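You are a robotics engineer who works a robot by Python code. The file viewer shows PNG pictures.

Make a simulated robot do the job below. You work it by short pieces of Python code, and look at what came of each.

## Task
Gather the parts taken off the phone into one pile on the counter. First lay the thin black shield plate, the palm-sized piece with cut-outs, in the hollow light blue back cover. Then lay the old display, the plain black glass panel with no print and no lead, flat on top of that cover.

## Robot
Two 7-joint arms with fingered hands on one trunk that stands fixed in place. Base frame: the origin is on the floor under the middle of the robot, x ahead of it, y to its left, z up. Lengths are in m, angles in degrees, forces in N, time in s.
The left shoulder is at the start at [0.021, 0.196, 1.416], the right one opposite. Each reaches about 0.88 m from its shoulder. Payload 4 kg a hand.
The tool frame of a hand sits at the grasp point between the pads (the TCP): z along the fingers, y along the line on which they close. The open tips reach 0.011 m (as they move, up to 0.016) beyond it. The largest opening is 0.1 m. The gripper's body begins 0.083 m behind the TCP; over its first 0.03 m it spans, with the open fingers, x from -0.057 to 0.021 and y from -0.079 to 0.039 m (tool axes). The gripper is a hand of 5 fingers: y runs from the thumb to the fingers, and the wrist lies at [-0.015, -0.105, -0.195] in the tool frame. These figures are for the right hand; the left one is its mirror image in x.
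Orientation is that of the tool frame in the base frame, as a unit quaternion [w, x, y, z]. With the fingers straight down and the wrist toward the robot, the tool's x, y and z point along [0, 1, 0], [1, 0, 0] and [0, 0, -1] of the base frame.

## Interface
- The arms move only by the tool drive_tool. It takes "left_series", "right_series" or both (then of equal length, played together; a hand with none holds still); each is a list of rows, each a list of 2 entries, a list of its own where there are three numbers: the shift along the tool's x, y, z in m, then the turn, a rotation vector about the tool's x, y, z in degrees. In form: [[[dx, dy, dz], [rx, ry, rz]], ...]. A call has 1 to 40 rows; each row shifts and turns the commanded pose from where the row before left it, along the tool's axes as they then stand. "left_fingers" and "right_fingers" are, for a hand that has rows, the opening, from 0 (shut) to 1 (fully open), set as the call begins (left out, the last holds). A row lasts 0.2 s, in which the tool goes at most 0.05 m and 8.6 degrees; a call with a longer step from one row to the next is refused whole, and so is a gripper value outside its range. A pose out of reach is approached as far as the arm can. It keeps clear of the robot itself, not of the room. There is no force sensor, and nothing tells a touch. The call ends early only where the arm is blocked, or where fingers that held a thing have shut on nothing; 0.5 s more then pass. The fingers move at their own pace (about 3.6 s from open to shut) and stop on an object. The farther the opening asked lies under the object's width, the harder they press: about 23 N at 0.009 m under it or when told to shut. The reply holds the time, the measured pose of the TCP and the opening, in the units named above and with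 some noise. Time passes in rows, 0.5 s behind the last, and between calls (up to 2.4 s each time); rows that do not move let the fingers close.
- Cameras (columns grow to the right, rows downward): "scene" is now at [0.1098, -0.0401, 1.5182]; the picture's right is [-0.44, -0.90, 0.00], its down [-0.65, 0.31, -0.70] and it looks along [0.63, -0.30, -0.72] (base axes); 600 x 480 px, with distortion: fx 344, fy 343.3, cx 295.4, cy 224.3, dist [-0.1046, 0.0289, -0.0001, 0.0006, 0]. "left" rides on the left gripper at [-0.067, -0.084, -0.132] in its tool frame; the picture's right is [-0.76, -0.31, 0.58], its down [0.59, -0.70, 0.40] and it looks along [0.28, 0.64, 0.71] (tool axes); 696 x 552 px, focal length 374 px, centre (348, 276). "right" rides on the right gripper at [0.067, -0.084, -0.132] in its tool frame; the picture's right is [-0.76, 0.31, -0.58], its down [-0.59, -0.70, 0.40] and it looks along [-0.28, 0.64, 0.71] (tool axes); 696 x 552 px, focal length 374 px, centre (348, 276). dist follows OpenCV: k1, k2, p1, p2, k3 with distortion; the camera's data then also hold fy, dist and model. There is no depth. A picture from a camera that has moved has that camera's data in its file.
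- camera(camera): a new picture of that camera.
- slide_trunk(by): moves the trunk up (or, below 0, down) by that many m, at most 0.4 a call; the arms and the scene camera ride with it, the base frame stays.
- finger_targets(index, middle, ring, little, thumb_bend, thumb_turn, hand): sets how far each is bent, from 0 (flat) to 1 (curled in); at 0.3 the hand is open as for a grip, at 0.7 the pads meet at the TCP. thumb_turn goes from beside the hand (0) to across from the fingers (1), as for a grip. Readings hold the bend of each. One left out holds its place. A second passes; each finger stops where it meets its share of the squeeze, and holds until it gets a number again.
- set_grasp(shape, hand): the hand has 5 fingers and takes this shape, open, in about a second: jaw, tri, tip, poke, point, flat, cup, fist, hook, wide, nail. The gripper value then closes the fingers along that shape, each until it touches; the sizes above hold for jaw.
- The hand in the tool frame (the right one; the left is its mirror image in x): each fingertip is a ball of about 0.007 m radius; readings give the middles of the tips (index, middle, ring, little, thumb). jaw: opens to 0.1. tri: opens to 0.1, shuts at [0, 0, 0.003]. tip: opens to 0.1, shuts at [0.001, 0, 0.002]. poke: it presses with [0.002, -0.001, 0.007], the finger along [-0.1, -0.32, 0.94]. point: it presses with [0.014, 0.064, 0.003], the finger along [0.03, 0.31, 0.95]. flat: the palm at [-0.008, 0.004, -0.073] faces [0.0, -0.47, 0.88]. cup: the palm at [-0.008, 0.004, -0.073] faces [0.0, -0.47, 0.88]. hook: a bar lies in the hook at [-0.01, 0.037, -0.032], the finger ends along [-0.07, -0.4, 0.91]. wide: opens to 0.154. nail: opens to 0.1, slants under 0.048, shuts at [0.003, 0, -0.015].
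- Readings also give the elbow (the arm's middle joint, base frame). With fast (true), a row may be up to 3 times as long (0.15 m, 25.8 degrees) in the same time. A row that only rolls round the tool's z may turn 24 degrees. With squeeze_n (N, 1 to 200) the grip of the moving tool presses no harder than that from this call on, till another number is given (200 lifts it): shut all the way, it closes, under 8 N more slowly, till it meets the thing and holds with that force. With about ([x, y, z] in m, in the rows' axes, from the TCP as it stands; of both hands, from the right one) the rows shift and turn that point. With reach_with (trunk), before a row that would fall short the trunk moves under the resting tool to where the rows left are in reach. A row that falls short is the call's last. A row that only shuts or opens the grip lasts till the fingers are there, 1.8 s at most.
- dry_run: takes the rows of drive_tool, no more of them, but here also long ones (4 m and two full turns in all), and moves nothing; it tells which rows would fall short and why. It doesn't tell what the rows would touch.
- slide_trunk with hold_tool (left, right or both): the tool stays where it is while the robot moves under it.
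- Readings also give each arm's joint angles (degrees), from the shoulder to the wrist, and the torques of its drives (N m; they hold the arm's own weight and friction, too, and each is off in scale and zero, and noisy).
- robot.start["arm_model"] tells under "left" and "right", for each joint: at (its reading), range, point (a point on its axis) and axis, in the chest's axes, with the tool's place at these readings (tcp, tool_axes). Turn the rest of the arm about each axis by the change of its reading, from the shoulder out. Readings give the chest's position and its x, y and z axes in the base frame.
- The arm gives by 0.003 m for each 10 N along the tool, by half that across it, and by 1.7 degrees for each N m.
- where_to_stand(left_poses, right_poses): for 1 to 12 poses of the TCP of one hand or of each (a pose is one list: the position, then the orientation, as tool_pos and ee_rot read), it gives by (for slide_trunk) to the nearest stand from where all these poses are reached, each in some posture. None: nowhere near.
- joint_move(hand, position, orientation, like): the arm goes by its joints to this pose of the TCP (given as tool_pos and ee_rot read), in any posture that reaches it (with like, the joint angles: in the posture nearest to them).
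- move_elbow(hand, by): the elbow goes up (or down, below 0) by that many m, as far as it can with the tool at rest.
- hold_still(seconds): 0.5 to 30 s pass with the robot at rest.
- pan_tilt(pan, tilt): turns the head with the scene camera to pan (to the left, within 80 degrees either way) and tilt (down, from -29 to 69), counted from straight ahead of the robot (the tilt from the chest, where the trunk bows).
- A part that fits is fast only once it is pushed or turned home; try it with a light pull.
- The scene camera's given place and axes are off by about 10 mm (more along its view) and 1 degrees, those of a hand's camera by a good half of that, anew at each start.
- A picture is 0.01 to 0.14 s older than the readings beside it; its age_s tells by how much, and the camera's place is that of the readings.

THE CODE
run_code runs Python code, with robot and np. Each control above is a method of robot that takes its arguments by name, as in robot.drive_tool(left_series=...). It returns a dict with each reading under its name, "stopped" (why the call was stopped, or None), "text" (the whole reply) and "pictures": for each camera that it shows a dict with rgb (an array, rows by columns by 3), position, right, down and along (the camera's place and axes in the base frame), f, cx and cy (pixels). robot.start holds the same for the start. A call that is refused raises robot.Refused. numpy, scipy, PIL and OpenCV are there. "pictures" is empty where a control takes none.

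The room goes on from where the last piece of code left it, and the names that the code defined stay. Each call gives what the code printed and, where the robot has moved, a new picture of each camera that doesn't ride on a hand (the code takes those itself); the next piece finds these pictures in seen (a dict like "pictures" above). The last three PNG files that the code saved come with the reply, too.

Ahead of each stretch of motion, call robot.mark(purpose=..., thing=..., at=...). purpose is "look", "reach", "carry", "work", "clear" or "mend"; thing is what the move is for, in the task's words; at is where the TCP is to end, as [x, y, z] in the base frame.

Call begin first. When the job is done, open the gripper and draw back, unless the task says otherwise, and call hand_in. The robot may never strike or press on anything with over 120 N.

Request:
begin()

```text
The code runs in /workdir/runs/start0.
time_s: 0.0
left_tool_pos: [0.3122, -0.0155, 1.1169]
left_ee_rot: [0.0, 0.707, 0.707, 0.0]
left_finger_gap: 0.0999
left_shape: jaw
left_bend: [0.3, 0.3, 0.3, 0.3, 0.3, 0.98]
left_fingertips: [[-0.0062, 0.0552, -0.0001], [0.0116, 0.057, 0.0033], [0.028, 0.0579, -0.0001], [0.0432, 0.0533, -0.0211], [-0.0001, -0.0585, 0.003]]
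left_joint angles: [2.9, -3.6, -46.4, 138.9, -28.8, -113.0, 27.7]
left_joint torques: [6.65, -4.81, -0.28, 6.46, -0.2, 0.77, 0.03]
left_elbow: [0.0578, 0.1544, 1.0773]
right_tool_pos: [0.3246, -0.4334, 1.084]
right_ee_rot: [0.0, 0.706, 0.708, 0.0]
right_finger_gap: 0.0998
right_shape: jaw
right_bend: [0.3, 0.3, 0.3, 0.3, 0.3, 0.98]
right_fingertips: [[0.0051, 0.0549, 0.0003], [-0.0111, 0.0576, 0.0041], [-0.027, 0.0563, 0.0004], [-0.0423, 0.0539, -0.0214], [-0.0005, -0.0582, 0.004]]
right_joint angles: [16.6, 109.4, -59.7, 127.2, 23.7, -20.6, 77.4]
right_joint torques: [4.48, 14.74, 5.08, 0.0, -0.41, 0.2, 0.24]
right_elbow: [0.0103, -0.5283, 1.5064]
trunk travel left (down, up): [-0.613, 0.134]
chest position: [0.0022, 0.0005, 1.4161]
chest axes: [[1.0, 0.0, -0.0042], [0.0, 1.0, 0.0002], [0.0042, -0.0002, 1.0]]
head pan, tilt: [-25.9, 45.8]
at 0 s; pictures: scene
```

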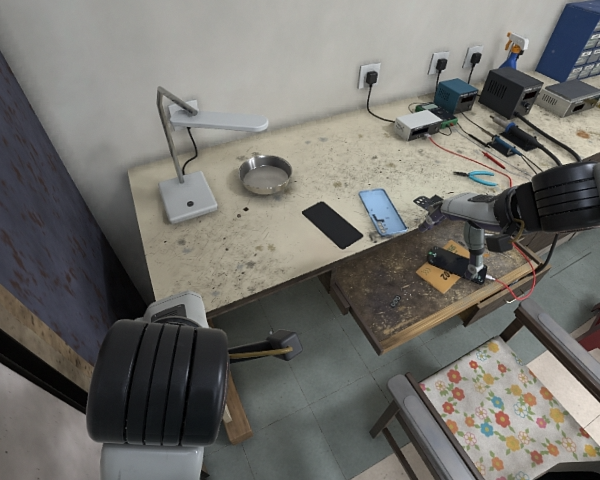

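```python
from PIL import Image
import cv2
print(robot.start.keys())
s=robot.start['pictures']['scene']
print({k:v for k,v in s.items() if k!='rgb'})
def crop(p,box,k,name):
    im=Image.fromarray(p['rgb']).crop(box); im=im.resize((im.width*k,im.height*k),Image.BICUBIC); im.save(name)
crop(s,(280,150,520,320),5,'a.png')
r=robot.camera(camera='right'); pr=r['pictures']['right']; Image.fromarray(pr['rgb']).save('r.png')
l=robot.camera(camera='left'); pl=l['pictures']['left']; Image.fromarray(pl['rgb']).save('l.png')
print({k:v for k,v in pr.items() if k!='rgb'})
print(r['text'])
print(robot.start['arm_model'])
```

```text
dict_keys(['stopped', 'text', 'time_s', 'left_tool_pos', 'left_ee_rot', 'left_finger_gap', 'left_shape', 'left_bend', 'left_fingertips', 'left_joint angles', 'left_joint torques', 'left_elbow', 'right_tool_pos', 'right_ee_rot', 'right_finger_gap', 'right_shape', 'right_bend', 'right_fingertips', 'right_joint angles', 'right_joint torques', 'right_elbow', 'trunk travel left (down, up)', 'chest position', 'chest axes', 'head pan, tilt', 'pictures', 'arm_model'])
{'position': array([ 0.1098, -0.0401,  1.5182]), 'right': array([-0.4368, -0.8996,  0.    ]), 'down': array([-0.645 ,  0.3132, -0.6971]), 'along': array([ 0.6271, -0.3044, -0.717 ]), 'f': 344.0, 'cx': 295.4, 'cy': 224.3, 'fy': 343.3, 'dist': array([-1.046e-01,  2.890e-02, -1.000e-04,  6.000e-04,  0.000e+00]), 'model': 'radial', 'age_s': 0.101}
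{'position': array([ 0.2404, -0.3652,  1.2162]), 'right': array([ 0.3084, -0.7569,  0.5762]), 'down': array([-0.7035, -0.5892, -0.3974]), 'along': array([ 0.6403, -0.2828, -0.7141]), 'f': 374.4, 'cx': 348.0, 'cy': 276.0, 'age_s': 0.1}
taken
{'left': {'at': [2.89, -3.56, -46.43, 138.94, -28.82, -112.99, 27.71], 'range': [[-66.0, 170.0], [-23.0, 147.0], [-147.0, 147.0], [2.0, 144.0], [-164.0, 164.0], [-115.0, 115.0], [-172.0, 172.0]], 'point': [[0.0196, 0.1255, 0.0003], [0.0196, 0.1964, 0.0002], [0.0248, 0.19, -0.1024], [0.0578, 0.1531, -0.3394], [0.1164, 0.0918, -0.276], [0.2053, -0.0004, -0.1028], [0.2386, -0.0004, -0.1466]], 'axis': [[0.0, -1.0, 0.0002], [0.9987, 0.0, 0.0507], [-0.0506, 0.0623, 0.9968], [-0.7257, -0.6879, 0.0062], [-0.4126, 0.428, -0.8041], [-0.3704, -0.8853, -0.2812], [-0.605, 0.0002, 0.7962]], 'slides': [False, False, False, False, False, False, False], 'tcp': [0.3113, -0.0154, -0.2973], 'tool_axes': [[0.0002, 1.0, -0.0001], [1.0, -0.0002, 0.004], [0.004, -0.0001, -1.0]]}, 'right': {'at': [16.58, 109.36, -59.69, 127.23, 23.72, -20.58, 77.37], 'range': [[-66.0, 170.0], [-23.0, 147.0], [-147.0, 147.0], [2.0, 144.0], [-164.0, 164.0], [-115.0, 115.0], [-172.0, 172.0]], 'point': [[0.0196, -0.125, 0.0003], [0.0196, -0.1959, 0.0003], [0.0099, -0.2931, 0.033], [0.0089, -0.5284, 0.09], [0.0834, -0.5218, 0.0151], [0.2186, -0.4479, -0.1354], [0.2519, -0.448, -0.1792]], 'axis': [[0.0, -1.0, 0.0002], [-0.9583, 0.0, -0.2856], [-0.0947, -0.9434, 0.3178], [0.6914, 0.1674, 0.7028], [0.6276, 0.3428, -0.699], [0.777, -0.2186, 0.5903], [0.6049, -0.0002, -0.7963]], 'slides': [False, False, False, False, False, False, False], 'tcp': [0.3246, -0.433, -0.33], 'tool_axes': [[0.0001, 1.0, -0.0002], [1.0, -0.0001, 0.0039], [0.0039, -0.0002, -1.0]]}}
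at 0 s; pictures: a.png, r.png, l.png
```

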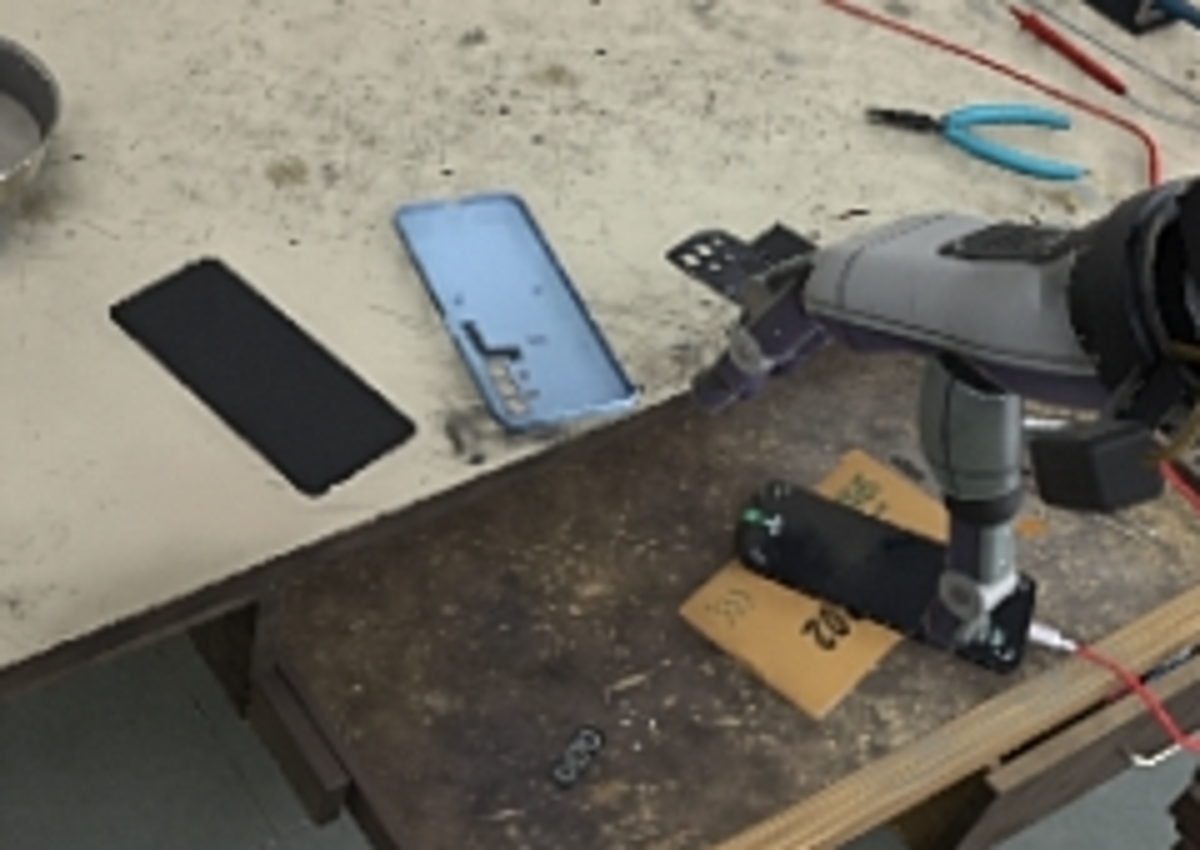

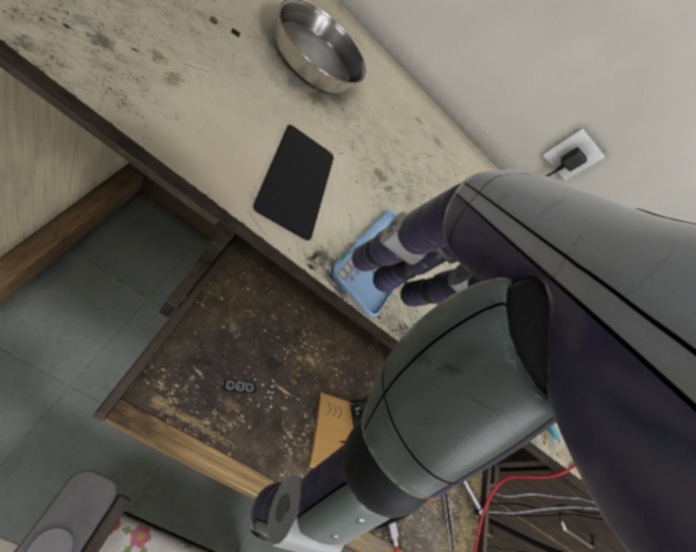

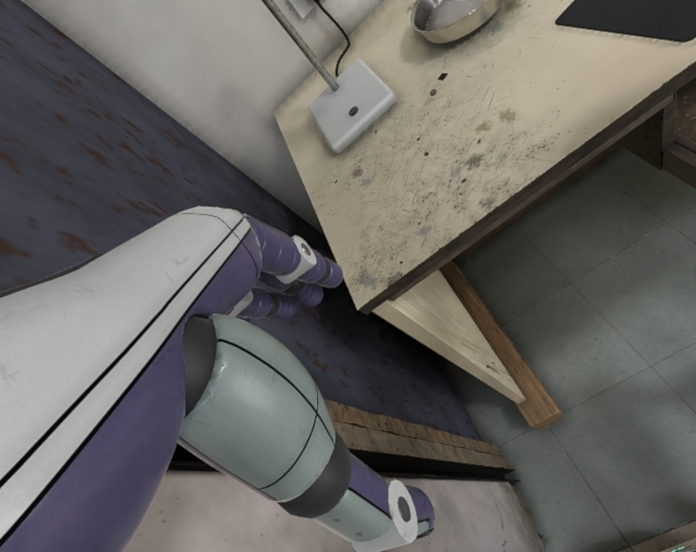

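```python
from scipy.spatial.transform import Rotation as Rot
def ray(p,uv):
    u,v=uv
    if 'dist' in p:
        K=np.array([[p['f'],0,p['cx']],[0,p['fy'],p['cy']],[0,0,1]])
        x,y=cv2.undistortPoints(np.array([[[u,v]]],float),K,np.array(p['dist']))[0,0]
    else:
        x,y=(u-p['cx'])/p['f'],(v-p['cy'])/p['f']
    d=x*np.array(p['right'])+y*np.array(p['down'])+np.array(p['along'])
    return np.array(p['position']),d/np.linalg.norm(d)
def onz(p,uv,z):
    o,d=ray(p,uv); return o+d*(z-o[2])/d[2]
def tri(*obs):
    A=np.zeros((3,3));b=np.zeros(3);rs=[ray(p,uv) for p,uv in obs]
    for o,d in rs:
        M=np.eye(3)-np.outer(d,d);A+=M;b+=M@o
    X=np.linalg.solve(A,b)
    return X,[np.linalg.norm(np.cross(X-o,d)) for o,d in rs]
def proj(p,X):
    X=np.atleast_2d(X)-np.array(p['position'])
    x=X@p['right']/(X@p['along']);y=X@p['down']/(X@p['along'])
    if 'dist' in p:
        k1,k2,p1,p2,k3=p['dist'];r2=x*x+y*y;g=1+k1*r2+k2*r2*r2+k3*r2**3
        x,y=x*g+2*p1*x*y+p2*(r2+2*x*x),y*g+p1*(r2+2*y*y)+2*p2*x*y
    return np.stack([x*p['f']+p['cx'],y*p.get('fy',p['f'])+p['cy']],-1)
from PIL import ImageDraw
def gcrop(p,box,k,name,step=10,pts=None,gamma=1.0):
    a=p['rgb']
    if gamma!=1: a=(255*(a/255.)**gamma).astype(np.uint8)
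    im=Image.fromarray(a).crop(box); im=im.resize((im.width*k,im.height*k),Image.BICUBIC)
    d=ImageDraw.Draw(im)
    for u in range((box[0]//step+1)*step,box[2],step):
        x=(u-box[0]+.5)*k; d.line([x,0,x,8],fill=(255,0,0)); d.text((x+2,8),str(u),fill=(255,0,0))
    for v in range((box[1]//step+1)*step,box[3],step):
        y=(v-box[1]+.5)*k; d.line([0,y,8,y],fill=(255,0,0)); d.text((10,y-4),str(v),fill=(255,0,0))
    if pts is not None:
        for u,v in pts:
            x=(u-box[0]+.5)*k;y=(v-box[1]+.5)*k; d.ellipse([x-2,y-2,x+2,y+2],fill=(255,0,255))
    im.save(name)
def avgpic(cam,n=6):
    ps=[robot.camera(camera=cam)['pictures'][cam] for _ in range(n)]
    p=dict(ps[-1]); p['rgb']=np.mean([q['rgb'].astype(float) for q in ps],0).round().astype(np.uint8)
    for k in ['position','right','down','along']: p[k]=np.mean([q[k] for q in ps],0)
    return p
S0=avgpic('scene');R0=avgpic('right');L0=avgpic('left')
gcrop(S0,(295,175,455,260),8,'a.png')
gcrop(R0,(240,110,420,330),5,'r.png')
gcrop(L0,(536,0,696,120),6,'l.png')
```

```text
at 0 s; pictures: a.png, r.png, l.png
```

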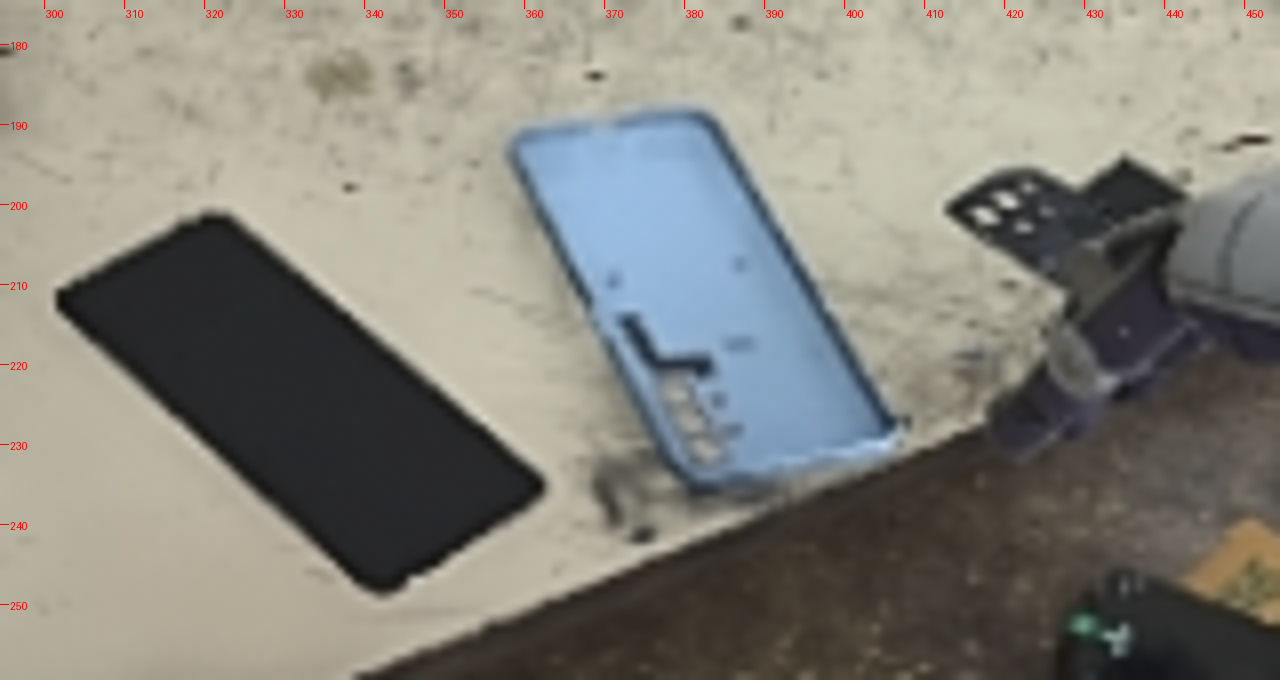

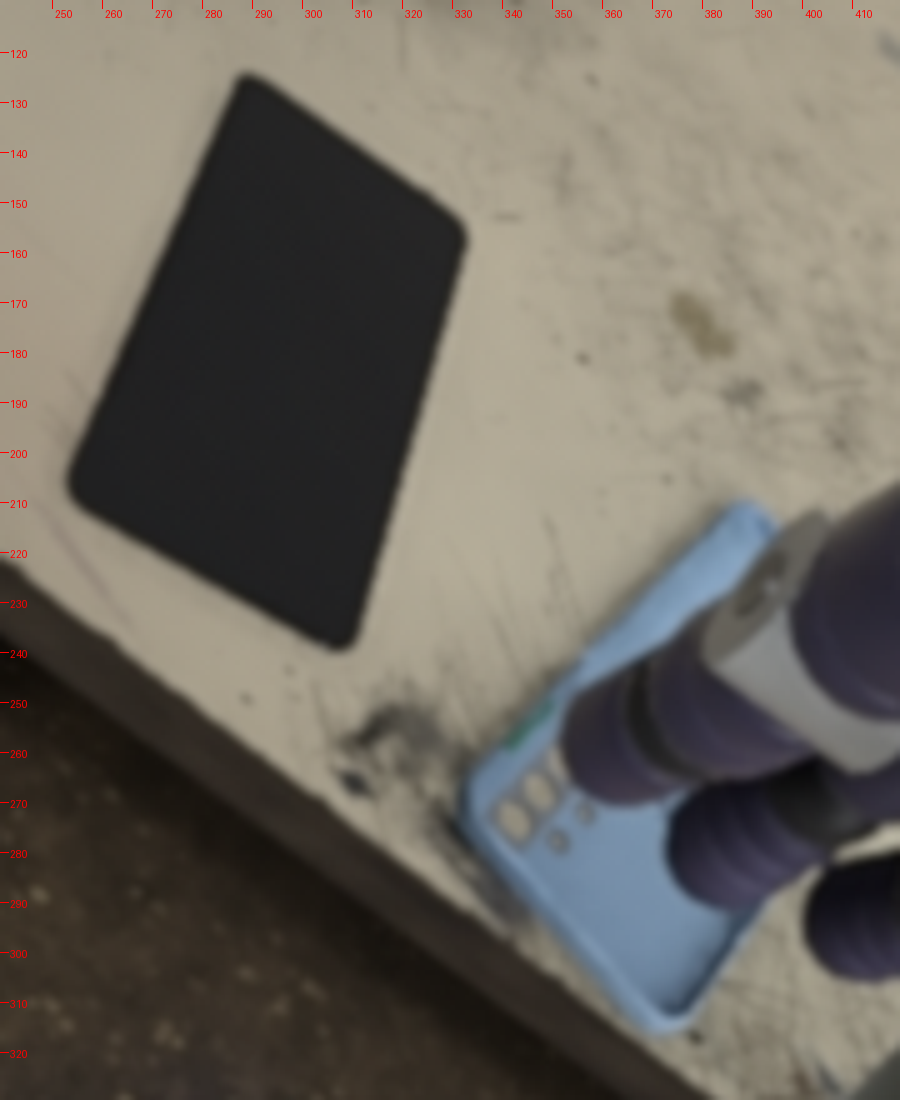

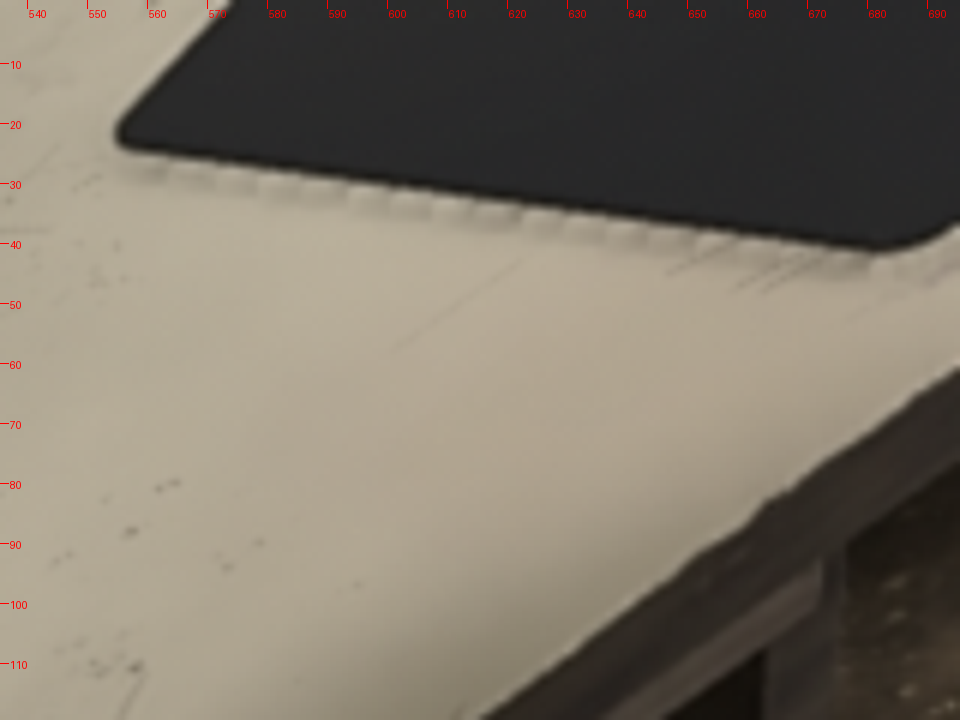

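```python
np.set_printoptions(precision=4,suppress=True)
print('FL',tri((S0,(300,211.5)),(R0,(287.5,122)),(L0,(552,23.5))))
print('FL',tri((R0,(287.5,122)),(L0,(552,23.5))))
print('FL',tri((S0,(300,211.5)),(R0,(287.5,122))))
print('NL',tri((S0,(341.7,250)),(R0,(251,209)),(L0,(687,42))))
print('FR',tri((S0,(321.5,199.8)),(R0,(334.3,154))))
print('NR',tri((S0,(364,235.3)),(R0,(309.7,241.5))))
print('spot',tri((S0,(338,197.8)),(R0,(356,181))))
print('spot',tri((S0,(374.7,241.3)),(R0,(310.2,266))))
print('spot',tri((S0,(407.5,227.3)),(R0,(378.5,316.5))))
print('spot',tri((S0,(245.5,209)),(R0,(235.5,32.5)),(L0,(443,77))))
print('spot',tri((S0,(238.7,212.3)),(R0,(213,19.5)),(L0,(433,92))))
```

```text
FL (array([ 0.6763, -0.3279,  0.898 ]), [np.float64(0.009909702495292098), np.float64(0.00330068928247379), np.float64(0.008769738366534852)])
FL (array([ 0.6671, -0.3249,  0.8991]), [np.float64(0.003936964359132665), np.float64(0.003936964359132768)])
FL (array([ 0.6761, -0.3273,  0.904 ]), [np.float64(0.005859832130080641), np.float64(0.005859832130080688)])
NL (array([ 0.5205, -0.3597,  0.8957]), [np.float64(0.00881981576722949), np.float64(0.002779745920684432), np.float64(0.006519292721986986)])
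FR (array([ 0.6957, -0.4009,  0.9007]), [np.float64(0.005355720128286814), np.float64(0.005355720128286767)])
NR (array([ 0.5376, -0.4329,  0.8993]), [np.float64(0.00573271941378033), np.float64(0.005732719413780084)])
spot (array([ 0.6886, -0.4484,  0.8955]), [np.float64(0.005213841800580852), np.float64(0.005213841800580833)])
spot (array([ 0.5126, -0.4483,  0.8949]), [np.float64(0.0058620608979937944), np.float64(0.005862060897993679)])
spot (array([ 0.526 , -0.563 ,  0.8795]), [np.float64(0.005282252632733322), np.float64(0.005282252632733078)])
spot (array([ 0.7455, -0.2036,  0.8997]), [np.float64(0.009816944852314137), np.float64(0.0031552732525908594), np.float64(0.009539872170376185)])
spot (array([ 0.7305, -0.1795,  0.9041]), [np.float64(0.014689462347364124), np.float64(0.005053317360573036), np.float64(0.011135289511586731)])
at 0 s; pictures: none, as the robot has not moved
```

```python
def top(p,z,xr,yr,res,name=None,step=0.02,pts=None,gamma=1.0):
    xs=np.arange(xr[1],xr[0],-res); ys=np.arange(yr[1],yr[0],-res)
    XX,YY=np.meshgrid(xs,ys,indexing='ij')
    P=np.stack([XX.ravel(),YY.ravel(),np.full(XX.size,z)],-1)
    uv=proj(p,P).reshape(XX.shape+(2,)).astype(np.float32)
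    a=p['rgb']
    if gamma!=1: a=(255*(a/255.)**gamma).astype(np.uint8)
    im=cv2.remap(a,uv[...,0],uv[...,1],cv2.INTER_CUBIC)
    if name:
        I=Image.fromarray(im);d=ImageDraw.Draw(I)
        for x in np.arange(np.ceil(xr[0]/step)*step,xr[1],step):
            r=(xr[1]-x)/res; d.line([0,r,10,r],fill=(255,0,0)); d.text((12,r-5),'%.3f'%x,fill=(255,0,0))
            for y in np.arange(np.ceil(yr[0]/step)*step,yr[1],step):
                c=(yr[1]-y)/res; d.line([c-2,r,c+2,r],fill=(255,0,0));d.line([c,r-2,c,r+2],fill=(255,0,0))
        for y in np.arange(np.ceil(yr[0]/step)*step,yr[1],step):
            c=(yr[1]-y)/res; d.line([c,0,c,10],fill=(255,0,0)); d.text((c-15,12),'%.3f'%y,fill=(255,0,0))
        if pts is not None:
            for q in pts:
                r=(xr[1]-q[0])/res;c=(yr[1]-q[1])/res;d.ellipse([c-3,r-3,c+3,r+3],fill=(255,0,255))
        I.save(name)
    return im
top(S0,0.897,(0.46,0.76),(-0.80,-0.30),0.0004,'a.png');
top(R0,0.897,(0.46,0.76),(-0.80,-0.30),0.0004,'r.png');
```

```text
at 0 s; pictures: a.png, r.png
```

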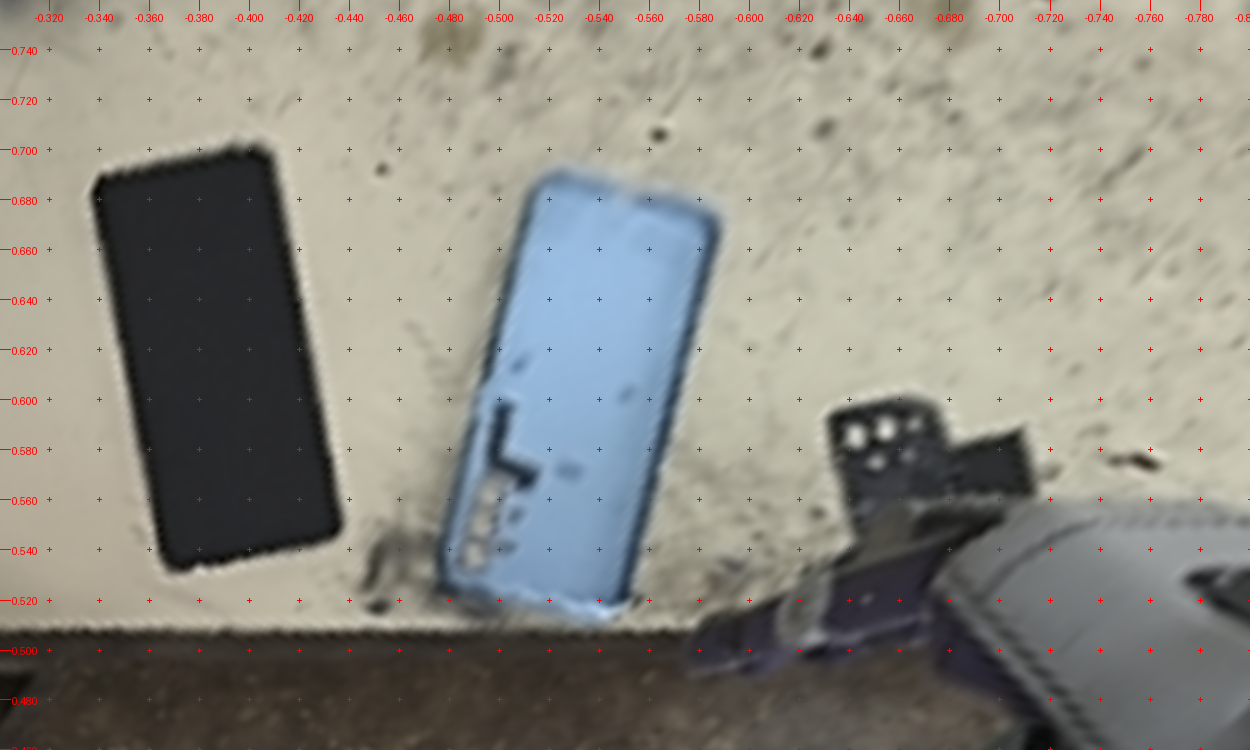

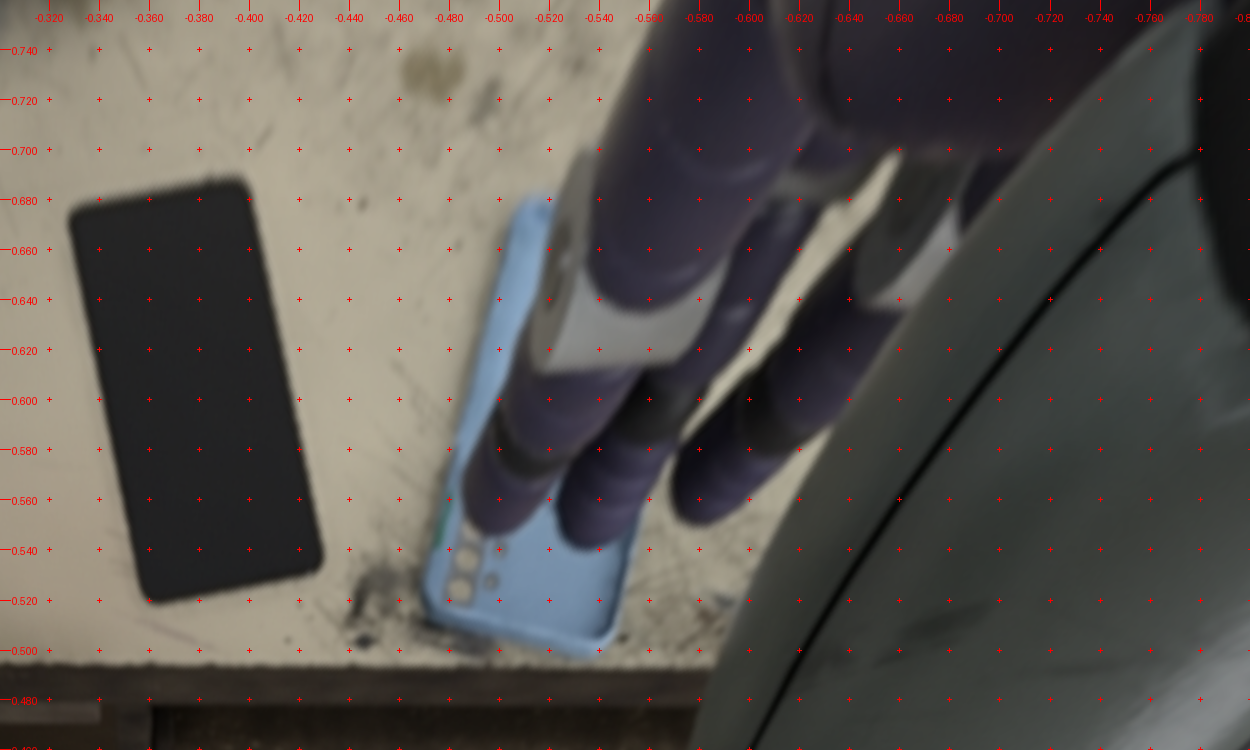

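```python
def Rdown(yaw,tilt=0,roll=0):
    R0_=np.array([[0,1,0],[1,0,0],[0,0,-1.]]).T
    return Rot.from_euler('z',yaw,degrees=True).as_matrix()@R0_@Rot.from_euler('x',tilt,degrees=True).as_matrix()@Rot.from_euler('y',roll,degrees=True).as_matrix()
def quat(R):
    q=Rot.from_matrix(R).as_quat(); return [float(q[3]),float(q[0]),float(q[1]),float(q[2])]
def q2R(q): return Rot.from_quat([q[1],q[2],q[3],q[0]]).as_matrix()
def pose(p,yaw): return [float(v) for v in p]+quat(Rdown(yaw))
PL=[0.56,-0.67,0.895];CV=[0.595,-0.525,0.895];DP=[0.605,-0.38,0.895]
for name,ps in dict(len_=[pose(PL,-78),pose(CV,-13)],wid=[pose(PL,12),pose(CV,77)],wid2=[pose(PL,12),pose(CV,-103)],d1=[pose(DP,-79),pose(CV,-103)],d2=[pose(DP,101),pose(CV,77)],
   hov=[pose([0.56,-0.67,0.98],12),pose([0.56,-0.67,0.98],-78)]).items():
    r=robot.where_to_stand(right_poses=ps); print(name,r['text'])
```

```text
len_ by: -0.4
wid by: None
wid2 by: None
d1 by: -0.4
d2 by: None
hov by: None
at 0 s; pictures: scene
```

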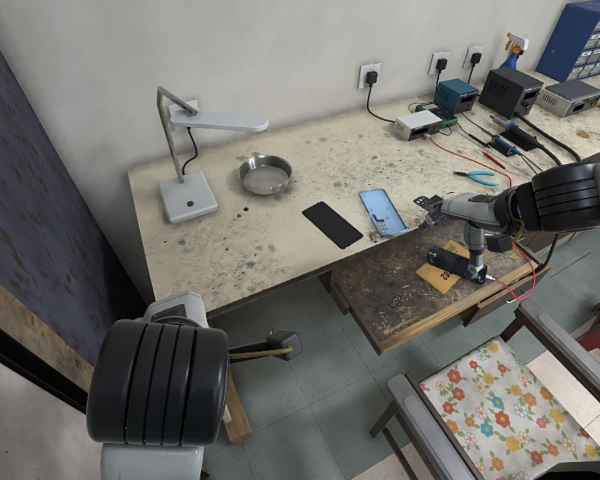

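```python
for nm,P in [('PL',PL),('CV',CV),('DP',DP)]:
    print(nm,[(y,robot.where_to_stand(right_poses=[pose(P,y)]).get('by')) for y in [-120,-103,-90,-78,-60,-40,-13,0,12,30,60,77,101]])
for nm,P in [('CV',CV),('DP',DP)]:
    print('left',nm,[(y,robot.where_to_stand(left_poses=[pose(P,y)]).get('by')) for y in [-103,-78,-40,-13,12]])
AM=robot.start['arm_model']
def fk(q,side='right'):
    m=AM[side];R=np.eye(3);t=np.zeros(3);pts=[]
    for i in range(7):
        p=np.array(m['point'][i]);a=np.array(m['axis'][i]);a=a/np.linalg.norm(a)
        pts.append(R@p+t)
        Ri=Rot.from_rotvec(a*np.radians(q[i]-m['at'][i])).as_matrix()
        t=t+R@(p-Ri@p);R=R@Ri
    return R@np.array(m['tcp'])+t,R@np.array(m['tool_axes']).T,pts
print(max(np.linalg.norm(fk([0,0,0,e,0,0,0])[2][5]-fk([0,0,0,e,0,0,0])[2][1]) for e in range(2,60)))
print([(e,round(np.linalg.norm(fk([0,0,0,e,0,0,0])[2][5]-fk([0,0,0,e,0,0,0])[2][1]),3)) for e in range(2,90,8)])
```

```text
PL [(-120, None), (-103, -0.4), (-90, -0.4), (-78, -0.4), (-60, -0.4), (-40, -0.4), (-13, -0.4), (0, -0.4), (12, None), (30, None), (60, None), (77, None), (101, None)]
CV [(-120, -0.5), (-103, -0.5), (-90, -0.5), (-78, -0.4), (-60, -0.4), (-40, -0.3), (-13, -0.4), (0, -0.4), (12, -0.4), (30, -0.4), (60, None), (77, None), (101, None)]
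DP [(-120, -0.5), (-103, -0.5), (-90, -0.4), (-78, -0.3), (-60, -0.2), (-40, -0.2), (-13, -0.2), (0, -0.2), (12, -0.2), (30, -0.3), (60, -0.4), (77, -0.5), (101, -0.5)]
left CV [(-103, None), (-78, None), (-40, None), (-13, None), (12, None)]
left DP [(-103, None), (-78, None), (-40, None), (-13, None), (12, None)]
0.6627564214828056
[(2, np.float64(0.661)), (10, np.float64(0.663)), (18, np.float64(0.661)), (26, np.float64(0.657)), (34, np.float64(0.649)), (42, np.float64(0.638)), (50, np.float64(0.624)), (58, np.float64(0.607)), (66, np.float64(0.587)), (74, np.float64(0.564)), (82, np.float64(0.538))]
at 0 s; pictures: scene
```

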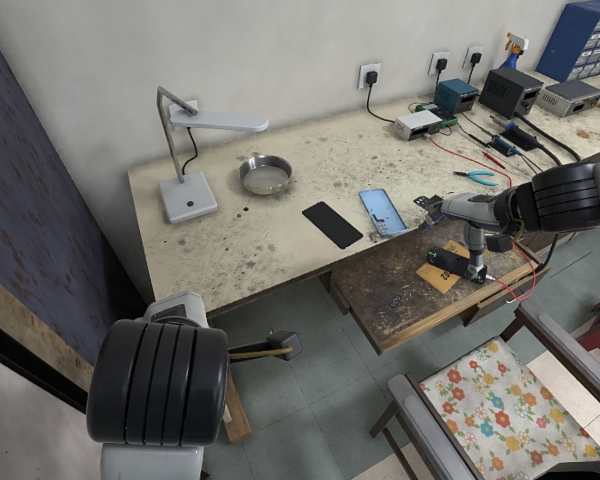

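```python
from scipy.spatial.transform import Slerp
LAST=robot.start
CMD=[np.array(LAST['right_tool_pos']),q2R(LAST['right_ee_rot'])]
def cur(r=None):
    r=r or LAST
    return np.array(r['right_tool_pos']),q2R(r['right_ee_rot'])
def rows_from(poses,start=None):
    p,R=start or CMD; rows=[]
    for p2,R2 in poses:
        rows.append([[float(v) for v in R.T@(p2-p)],[float(v) for v in Rot.from_matrix(R.T@R2).as_rotvec(degrees=True)]]); p,R=p2,R2
    return rows
def line(p2,R2,start=None,v=0.03,w=6,n=None,ease=True,via=None):
    p,R=start or CMD; p2=np.array(p2,float)
    rv=Rot.from_matrix(R.T@R2).as_rotvec()
    L=np.linalg.norm(p2-p) if via is None else np.linalg.norm(np.array(via)-p)+np.linalg.norm(p2-np.array(via))
    if n is None: n=int(max(1,np.ceil(L/v),np.ceil(np.degrees(np.linalg.norm(rv))/w)))
    out=[]
    for i in range(1,n+1):
        t=i/n
        if ease: t=0.4*t+0.6*(3*t*t-2*t**3)
        q=p+(p2-p)*t if via is None else (1-t)**2*p+2*t*(1-t)*np.array(via)+t*t*p2
        out.append((q,R@Rot.from_rotvec(rv*t).as_matrix()))
    return out
def ypr(R):
    return np.degrees(np.arctan2(R[1,1],R[0,1])),R[:,2]
def show(r):
    p,R=cur(r)
    print('t',r['time_s'],'stopped',r['stopped'],'pos',p,'yaw/z',ypr(R),'gap',r['right_finger_gap'])
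    T=np.array(r['right_fingertips']); print(' tips tool',T[0],T[4],' base',p+R@T[0],p+R@T[4])
    print(' q',r['right_joint angles'],'tq',r['right_joint torques'],'elbow',r['right_elbow'],'bend',r['right_bend'])
    print(' chest',r['chest position'],r['chest axes'][0],' cmd',CMD[0])
LOG=[]
def go(poses,**kw):
    global LAST,CMD
    r=robot.drive_tool(right_series=rows_from(poses),**kw)
    LAST=r;LOG.append(r);CMD=[poses[-1][0].copy(),poses[-1][1].copy()]
    if r['stopped']: print(r['text']); CMD=list(cur(r))
    show(r); return r
def dry(poses): print(robot.dry_run(right_series=rows_from(poses))['text'])
P1=line([0.41,-0.61,1.0],Rdown(-50))
dry(P1)
# what would be seen
def handcam(p,R):
    return dict(position=p+R@np.array([0.067,-0.084,-0.132]),right=R@np.array([-0.757,0.308,-0.576]),down=R@np.array([-0.589,-0.7035,0.397]),along=R@np.array([-0.283,0.640,0.714]),f=374.4,cx=348,cy=276)
PC=np.array([[0.595,-0.63,0.897],[0.60,-0.71,0.897],[0.52,-0.64,0.897],[0.53,-0.72,0.897]])
print(proj(handcam(*P1[-1]),PC)); print(proj(S0,PC))
p,R=P1[-1]; print(proj(S0,np.array([p+R@np.array(v) for v in [[0.02,0.06,0],[0,-0.06,0],[0.02,0.04,-0.1],[0.067,-0.084,-0.132],[0.02,-0.1,-0.195]]])))
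```

```text
every row is in reach
right fingertips at the last pose, as now bent (base frame): [[0.449, -0.648, 1.0], [0.438, -0.661, 0.996], [0.425, -0.672, 1.0], [0.411, -0.678, 1.021], [0.372, -0.566, 0.997]]
[[199.5425 151.1742]
 [283.8298 152.1637]
 [243.0073 235.4923]
 [320.1578 217.9469]]
[[412.0108 200.6887]
 [432.7794 191.5018]
 [433.2639 216.881 ]
 [452.8313 205.6046]]
[[462.9701 200.1453]
 [467.7161 237.9584]
 [478.2562 170.1685]
 [454.6439 186.7869]
 [495.2456 170.3623]]
at 0 s; pictures: scene
```

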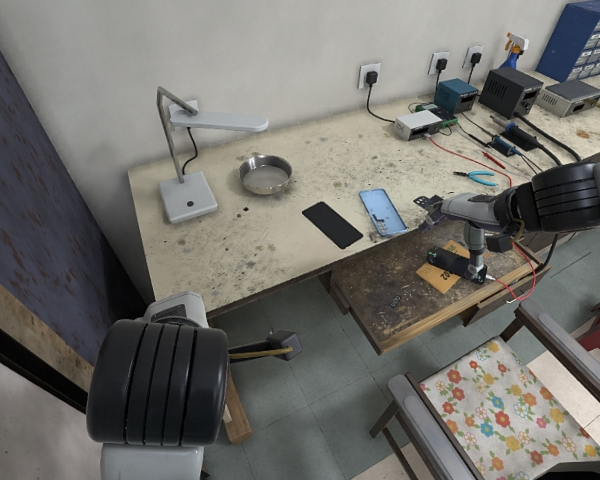

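```python
robot.mark(purpose='reach',thing='thin black shield plate',at=[0.56,-0.67,0.90])
LAST=robot.set_grasp(shape='nail',hand='right'); show(LAST)
go(P1,right_fingers=0.9)
S1=avgpic('scene');R1=avgpic('right');R1['pose']=cur();R1['tips']=np.array(LAST['right_fingertips'])
Image.fromarray(R1['rgb']).save('r.png')
top(S1,0.897,(0.46,0.72),(-0.78,-0.44),0.0003,'a.png');
top(R1,0.897,(0.46,0.72),(-0.78,-0.44),0.0003,'b.png');
```

```text
t 0.9 stopped None pos [ 0.3246 -0.4334  1.0841] yaw/z (np.float64(0.16208130496294637), array([ 0.,  0., -1.])) gap 0.0998
 tips tool [0.0011 0.0553 0.0003] [-0.0005 -0.0582  0.004 ]  base [ 0.3799 -0.4321  1.0838] [ 0.2664 -0.4341  1.0801]
 q [16.6, 109.4, -59.7, 127.2, 23.7, -20.6, 77.4] tq [4.58, 14.81, 5.02, 0.01, -0.34, 0.17, 0.23] elbow [0.0103, -0.5283, 1.5064] bend [0.3, 0.9, 0.91, 0.92, 0.29, 0.98]
 chest [0.0021, 0.0005, 1.4161] [1.0, 0.0, -0.0041]  cmd [ 0.3246 -0.4334  1.084 ]
t 3.2 stopped None pos [ 0.4084 -0.6108  1.0004] yaw/z (np.float64(-50.014497934470455), array([-0.0044,  0.0005, -1.    ])) gap 0.0893
 tips tool [0.     0.051  0.0012] [-0.0001 -0.0529  0.0033]  base [ 0.4412 -0.6499  0.999 ] [ 0.3743 -0.5703  0.9973]
 q [21.2, 83.7, -52.8, 89.5, 39.0, -44.9, 83.9] tq [7.41, 17.02, 6.29, 0.06, -0.67, 0.02, 0.27] elbow [0.0579, -0.5355, 1.366] bend [0.34, 0.91, 0.94, 0.96, 0.35, 0.98]
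 chest [0.0022, 0.0005, 1.4161] [1.0, 0.0, -0.0042]  cmd [ 0.41 -0.61  1.  ]
at 3 s; pictures: scene, r.png, a.png, b.png
```

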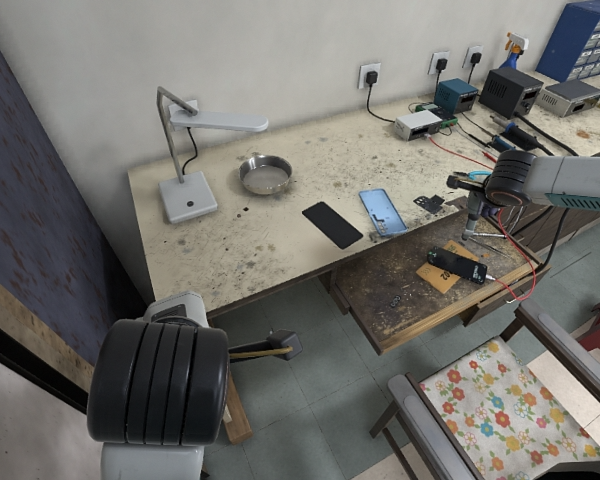

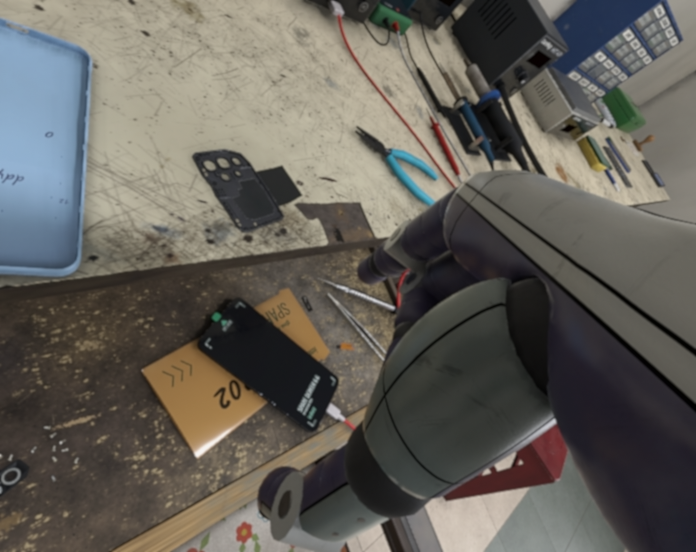

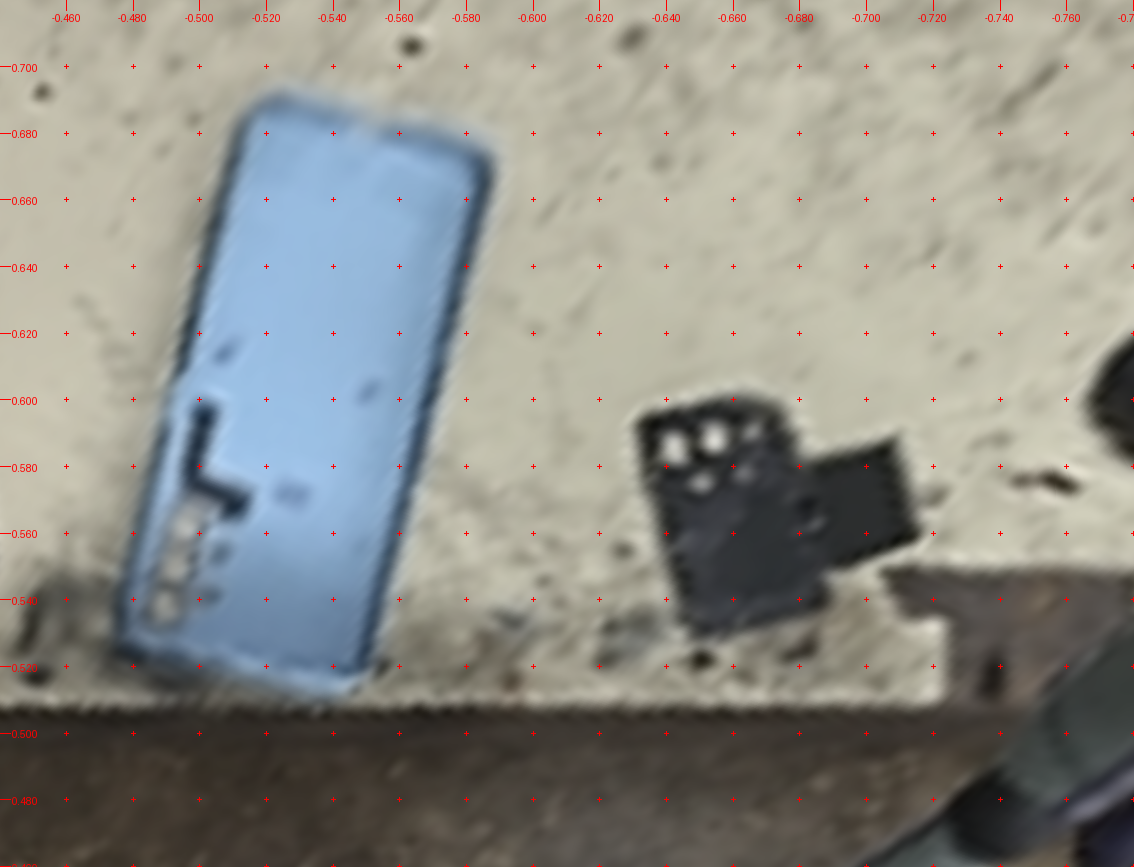

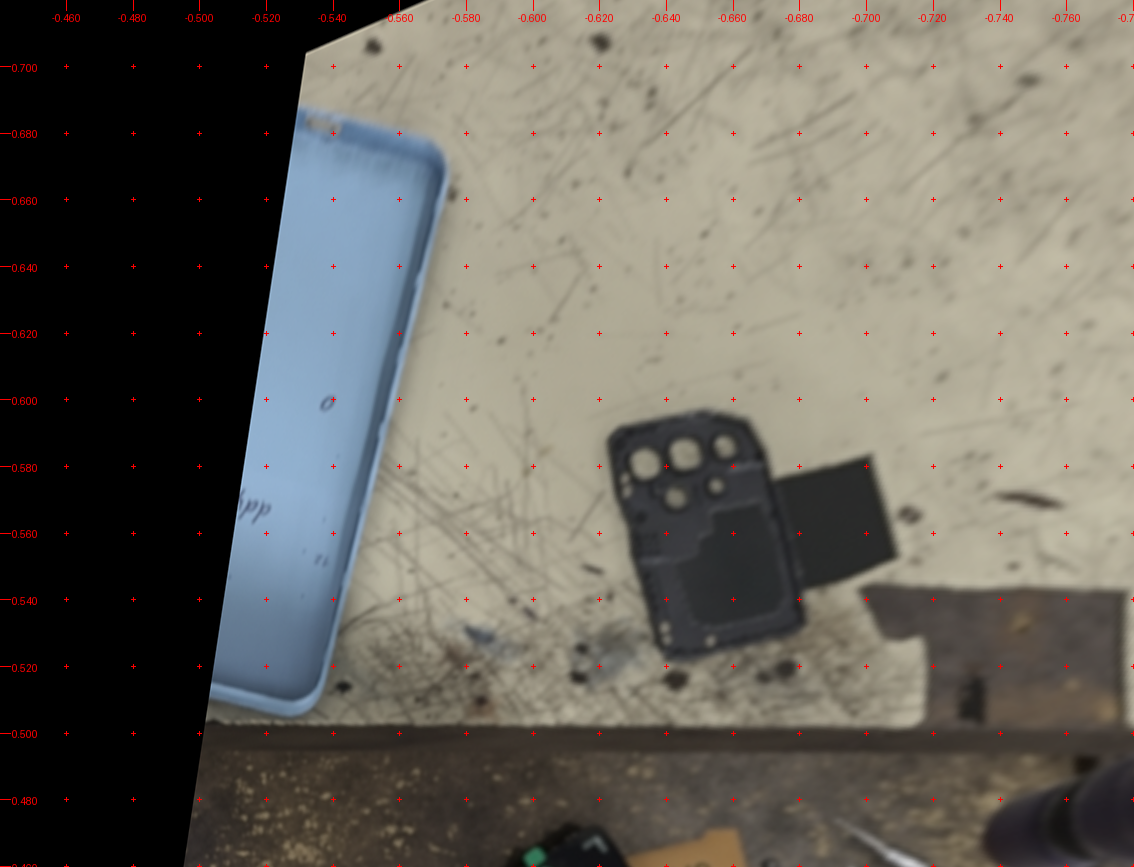

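```python
R1=avgpic('right',16);R1['tips']=np.array(LAST['right_fingertips'])
gcrop(R1,(180,135,320,245),9,'a.png',gamma=0.6)
gcrop(R1,(240,200,460,552),3,'b.png',gamma=0.6)
print({k:v for k,v in R1.items() if k!='rgb'})
r=robot.camera(camera='right');print(r.keys(), r['pictures']['right']['position'])
print(handcam(*cur()))
```

```text
{'position': array([ 0.4068, -0.5024,  1.132 ]), 'right': array([-0.3815, -0.7224,  0.5766]), 'down': array([-0.9042,  0.162 , -0.3953]), 'along': array([ 0.1922, -0.6721, -0.7151]), 'f': 374.4, 'cx': 348.0, 'cy': 276.0, 'age_s': 0.087, 'tips': array([[ 0.    ,  0.051 ,  0.0012],
       [-0.0097, -0.0118, -0.0319],
       [-0.0238, -0.0167, -0.0408],
       [-0.0333, -0.0163, -0.0486],
       [-0.0001, -0.0529,  0.0033]])}
dict_keys(['stopped', 'text', 'taken', 'pictures']) [ 0.4068 -0.5024  1.132 ]
{'position': array([ 0.4063, -0.5035,  1.1325]), 'right': array([-0.3795, -0.7227,  0.5773]), 'down': array([-0.9051,  0.1607, -0.3929]), 'along': array([ 0.1913, -0.6719, -0.7152]), 'f': 374.4, 'cx': 348, 'cy': 276}
at 3 s; pictures: a.png, b.png
```

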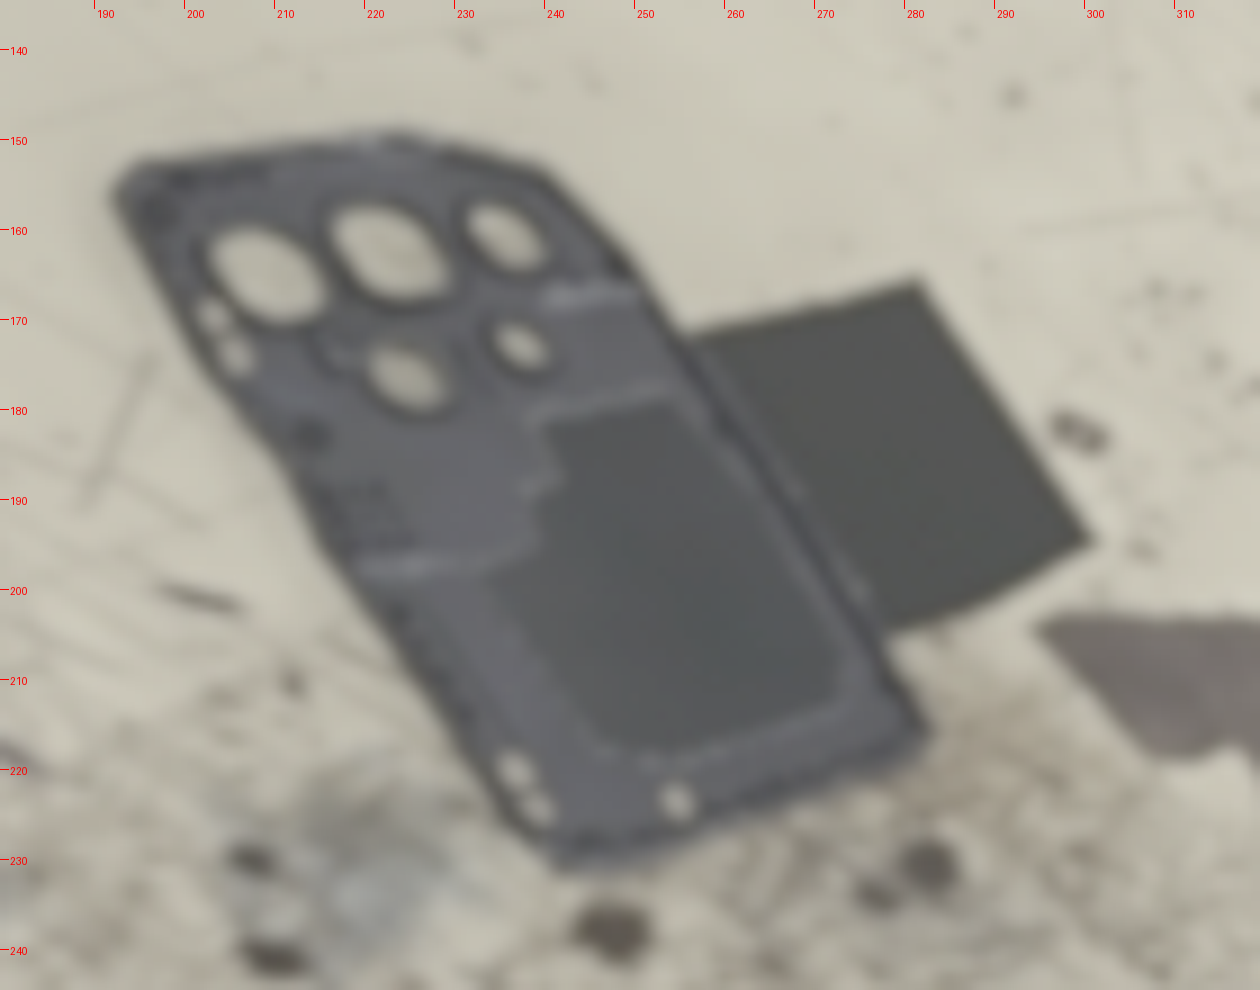

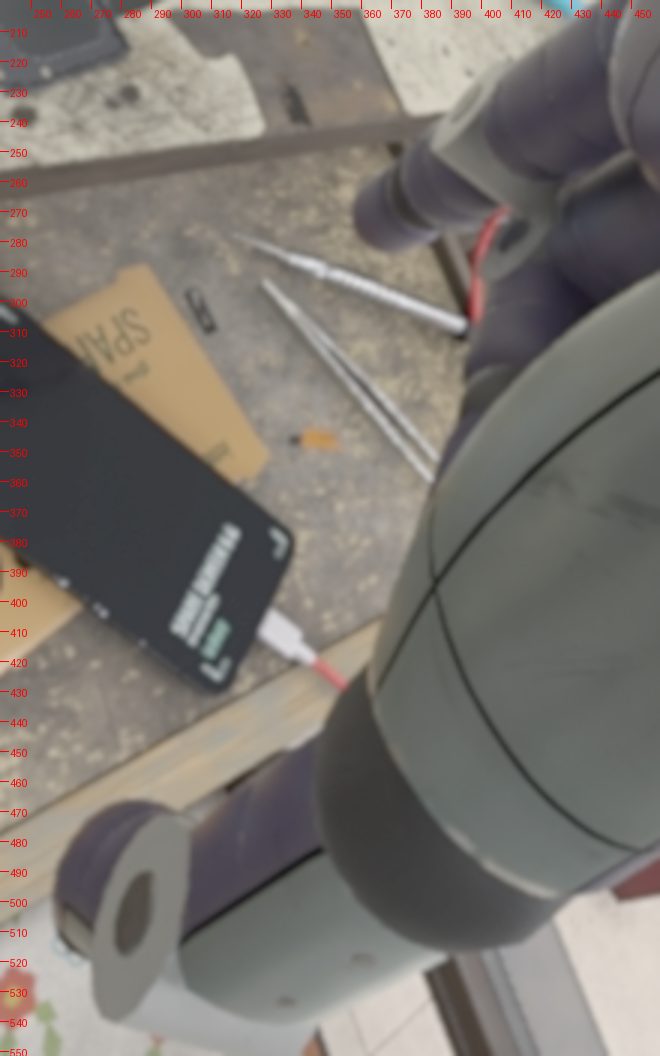

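```python
print('armrest tip',tri((S0,(396,377)),(R0,(100,474))))
for uv in [(388,380),(408,373),(455,478),(520,305),(598,365)]: print('armrest',uv,onz(S0,uv,0.65))
for uv in [(420,385),(500,337),(598,425),(480,478),(540,460)]: print('seat',uv,onz(S0,uv,0.45))
for z in [0.8,0.9,1.0]: print('thing',onz(S0,(560,462),z))
print('shelf corner',tri((S0,(380,353)),(R0,(97,415))))
print('desk corner',onz(L0,(358,308),0.897))
print('foot',onz(L0,(545,425),0.04),onz(L0,(520,400),0.04))
gcrop(S1,(360,280,600,480),4,'a.png',step=20)
gcrop(S0,(360,280,600,480),4,'b.png',step=20)
```

```text
armrest tip (array([ 0.2729, -0.4035,  0.6504]), [np.float64(0.005126698674453217), np.float64(0.0051266986744531035)])
armrest (388, 380) [ 0.2807 -0.3793  0.65  ]
armrest (408, 373) [ 0.2719 -0.4352  0.65  ]
armrest (455, 478) [ 0.0398 -0.3842  0.65  ]
armrest (520, 305) [ 0.275  -0.8633  0.65  ]
armrest (598, 365) [ 0.0446 -0.9053  0.65  ]
seat (420, 385) [ 0.2621 -0.5361  0.45  ]
seat (500, 337) [ 0.2589 -0.885   0.45  ]
seat (598, 425) [-0.0799 -0.9305  0.45  ]
seat (480, 478) [-0.008  -0.5226  0.45  ]
seat (540, 460) [-0.0567 -0.7009  0.45  ]
thing [-0.022 -0.515  0.8  ]
thing [-0.0037 -0.4489  0.9   ]
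thing [ 0.0147 -0.3827  1.    ]
shelf corner (array([ 0.3119, -0.3605,  0.7547]), [np.float64(0.008090483508169962), np.float64(0.008090483508169885)])
desk corner [0.4899 0.0627 0.897 ]
foot [0.4316 0.0426 0.04  ] [0.517 0.062 0.04 ]
at 3 s; pictures: a.png, b.png
```

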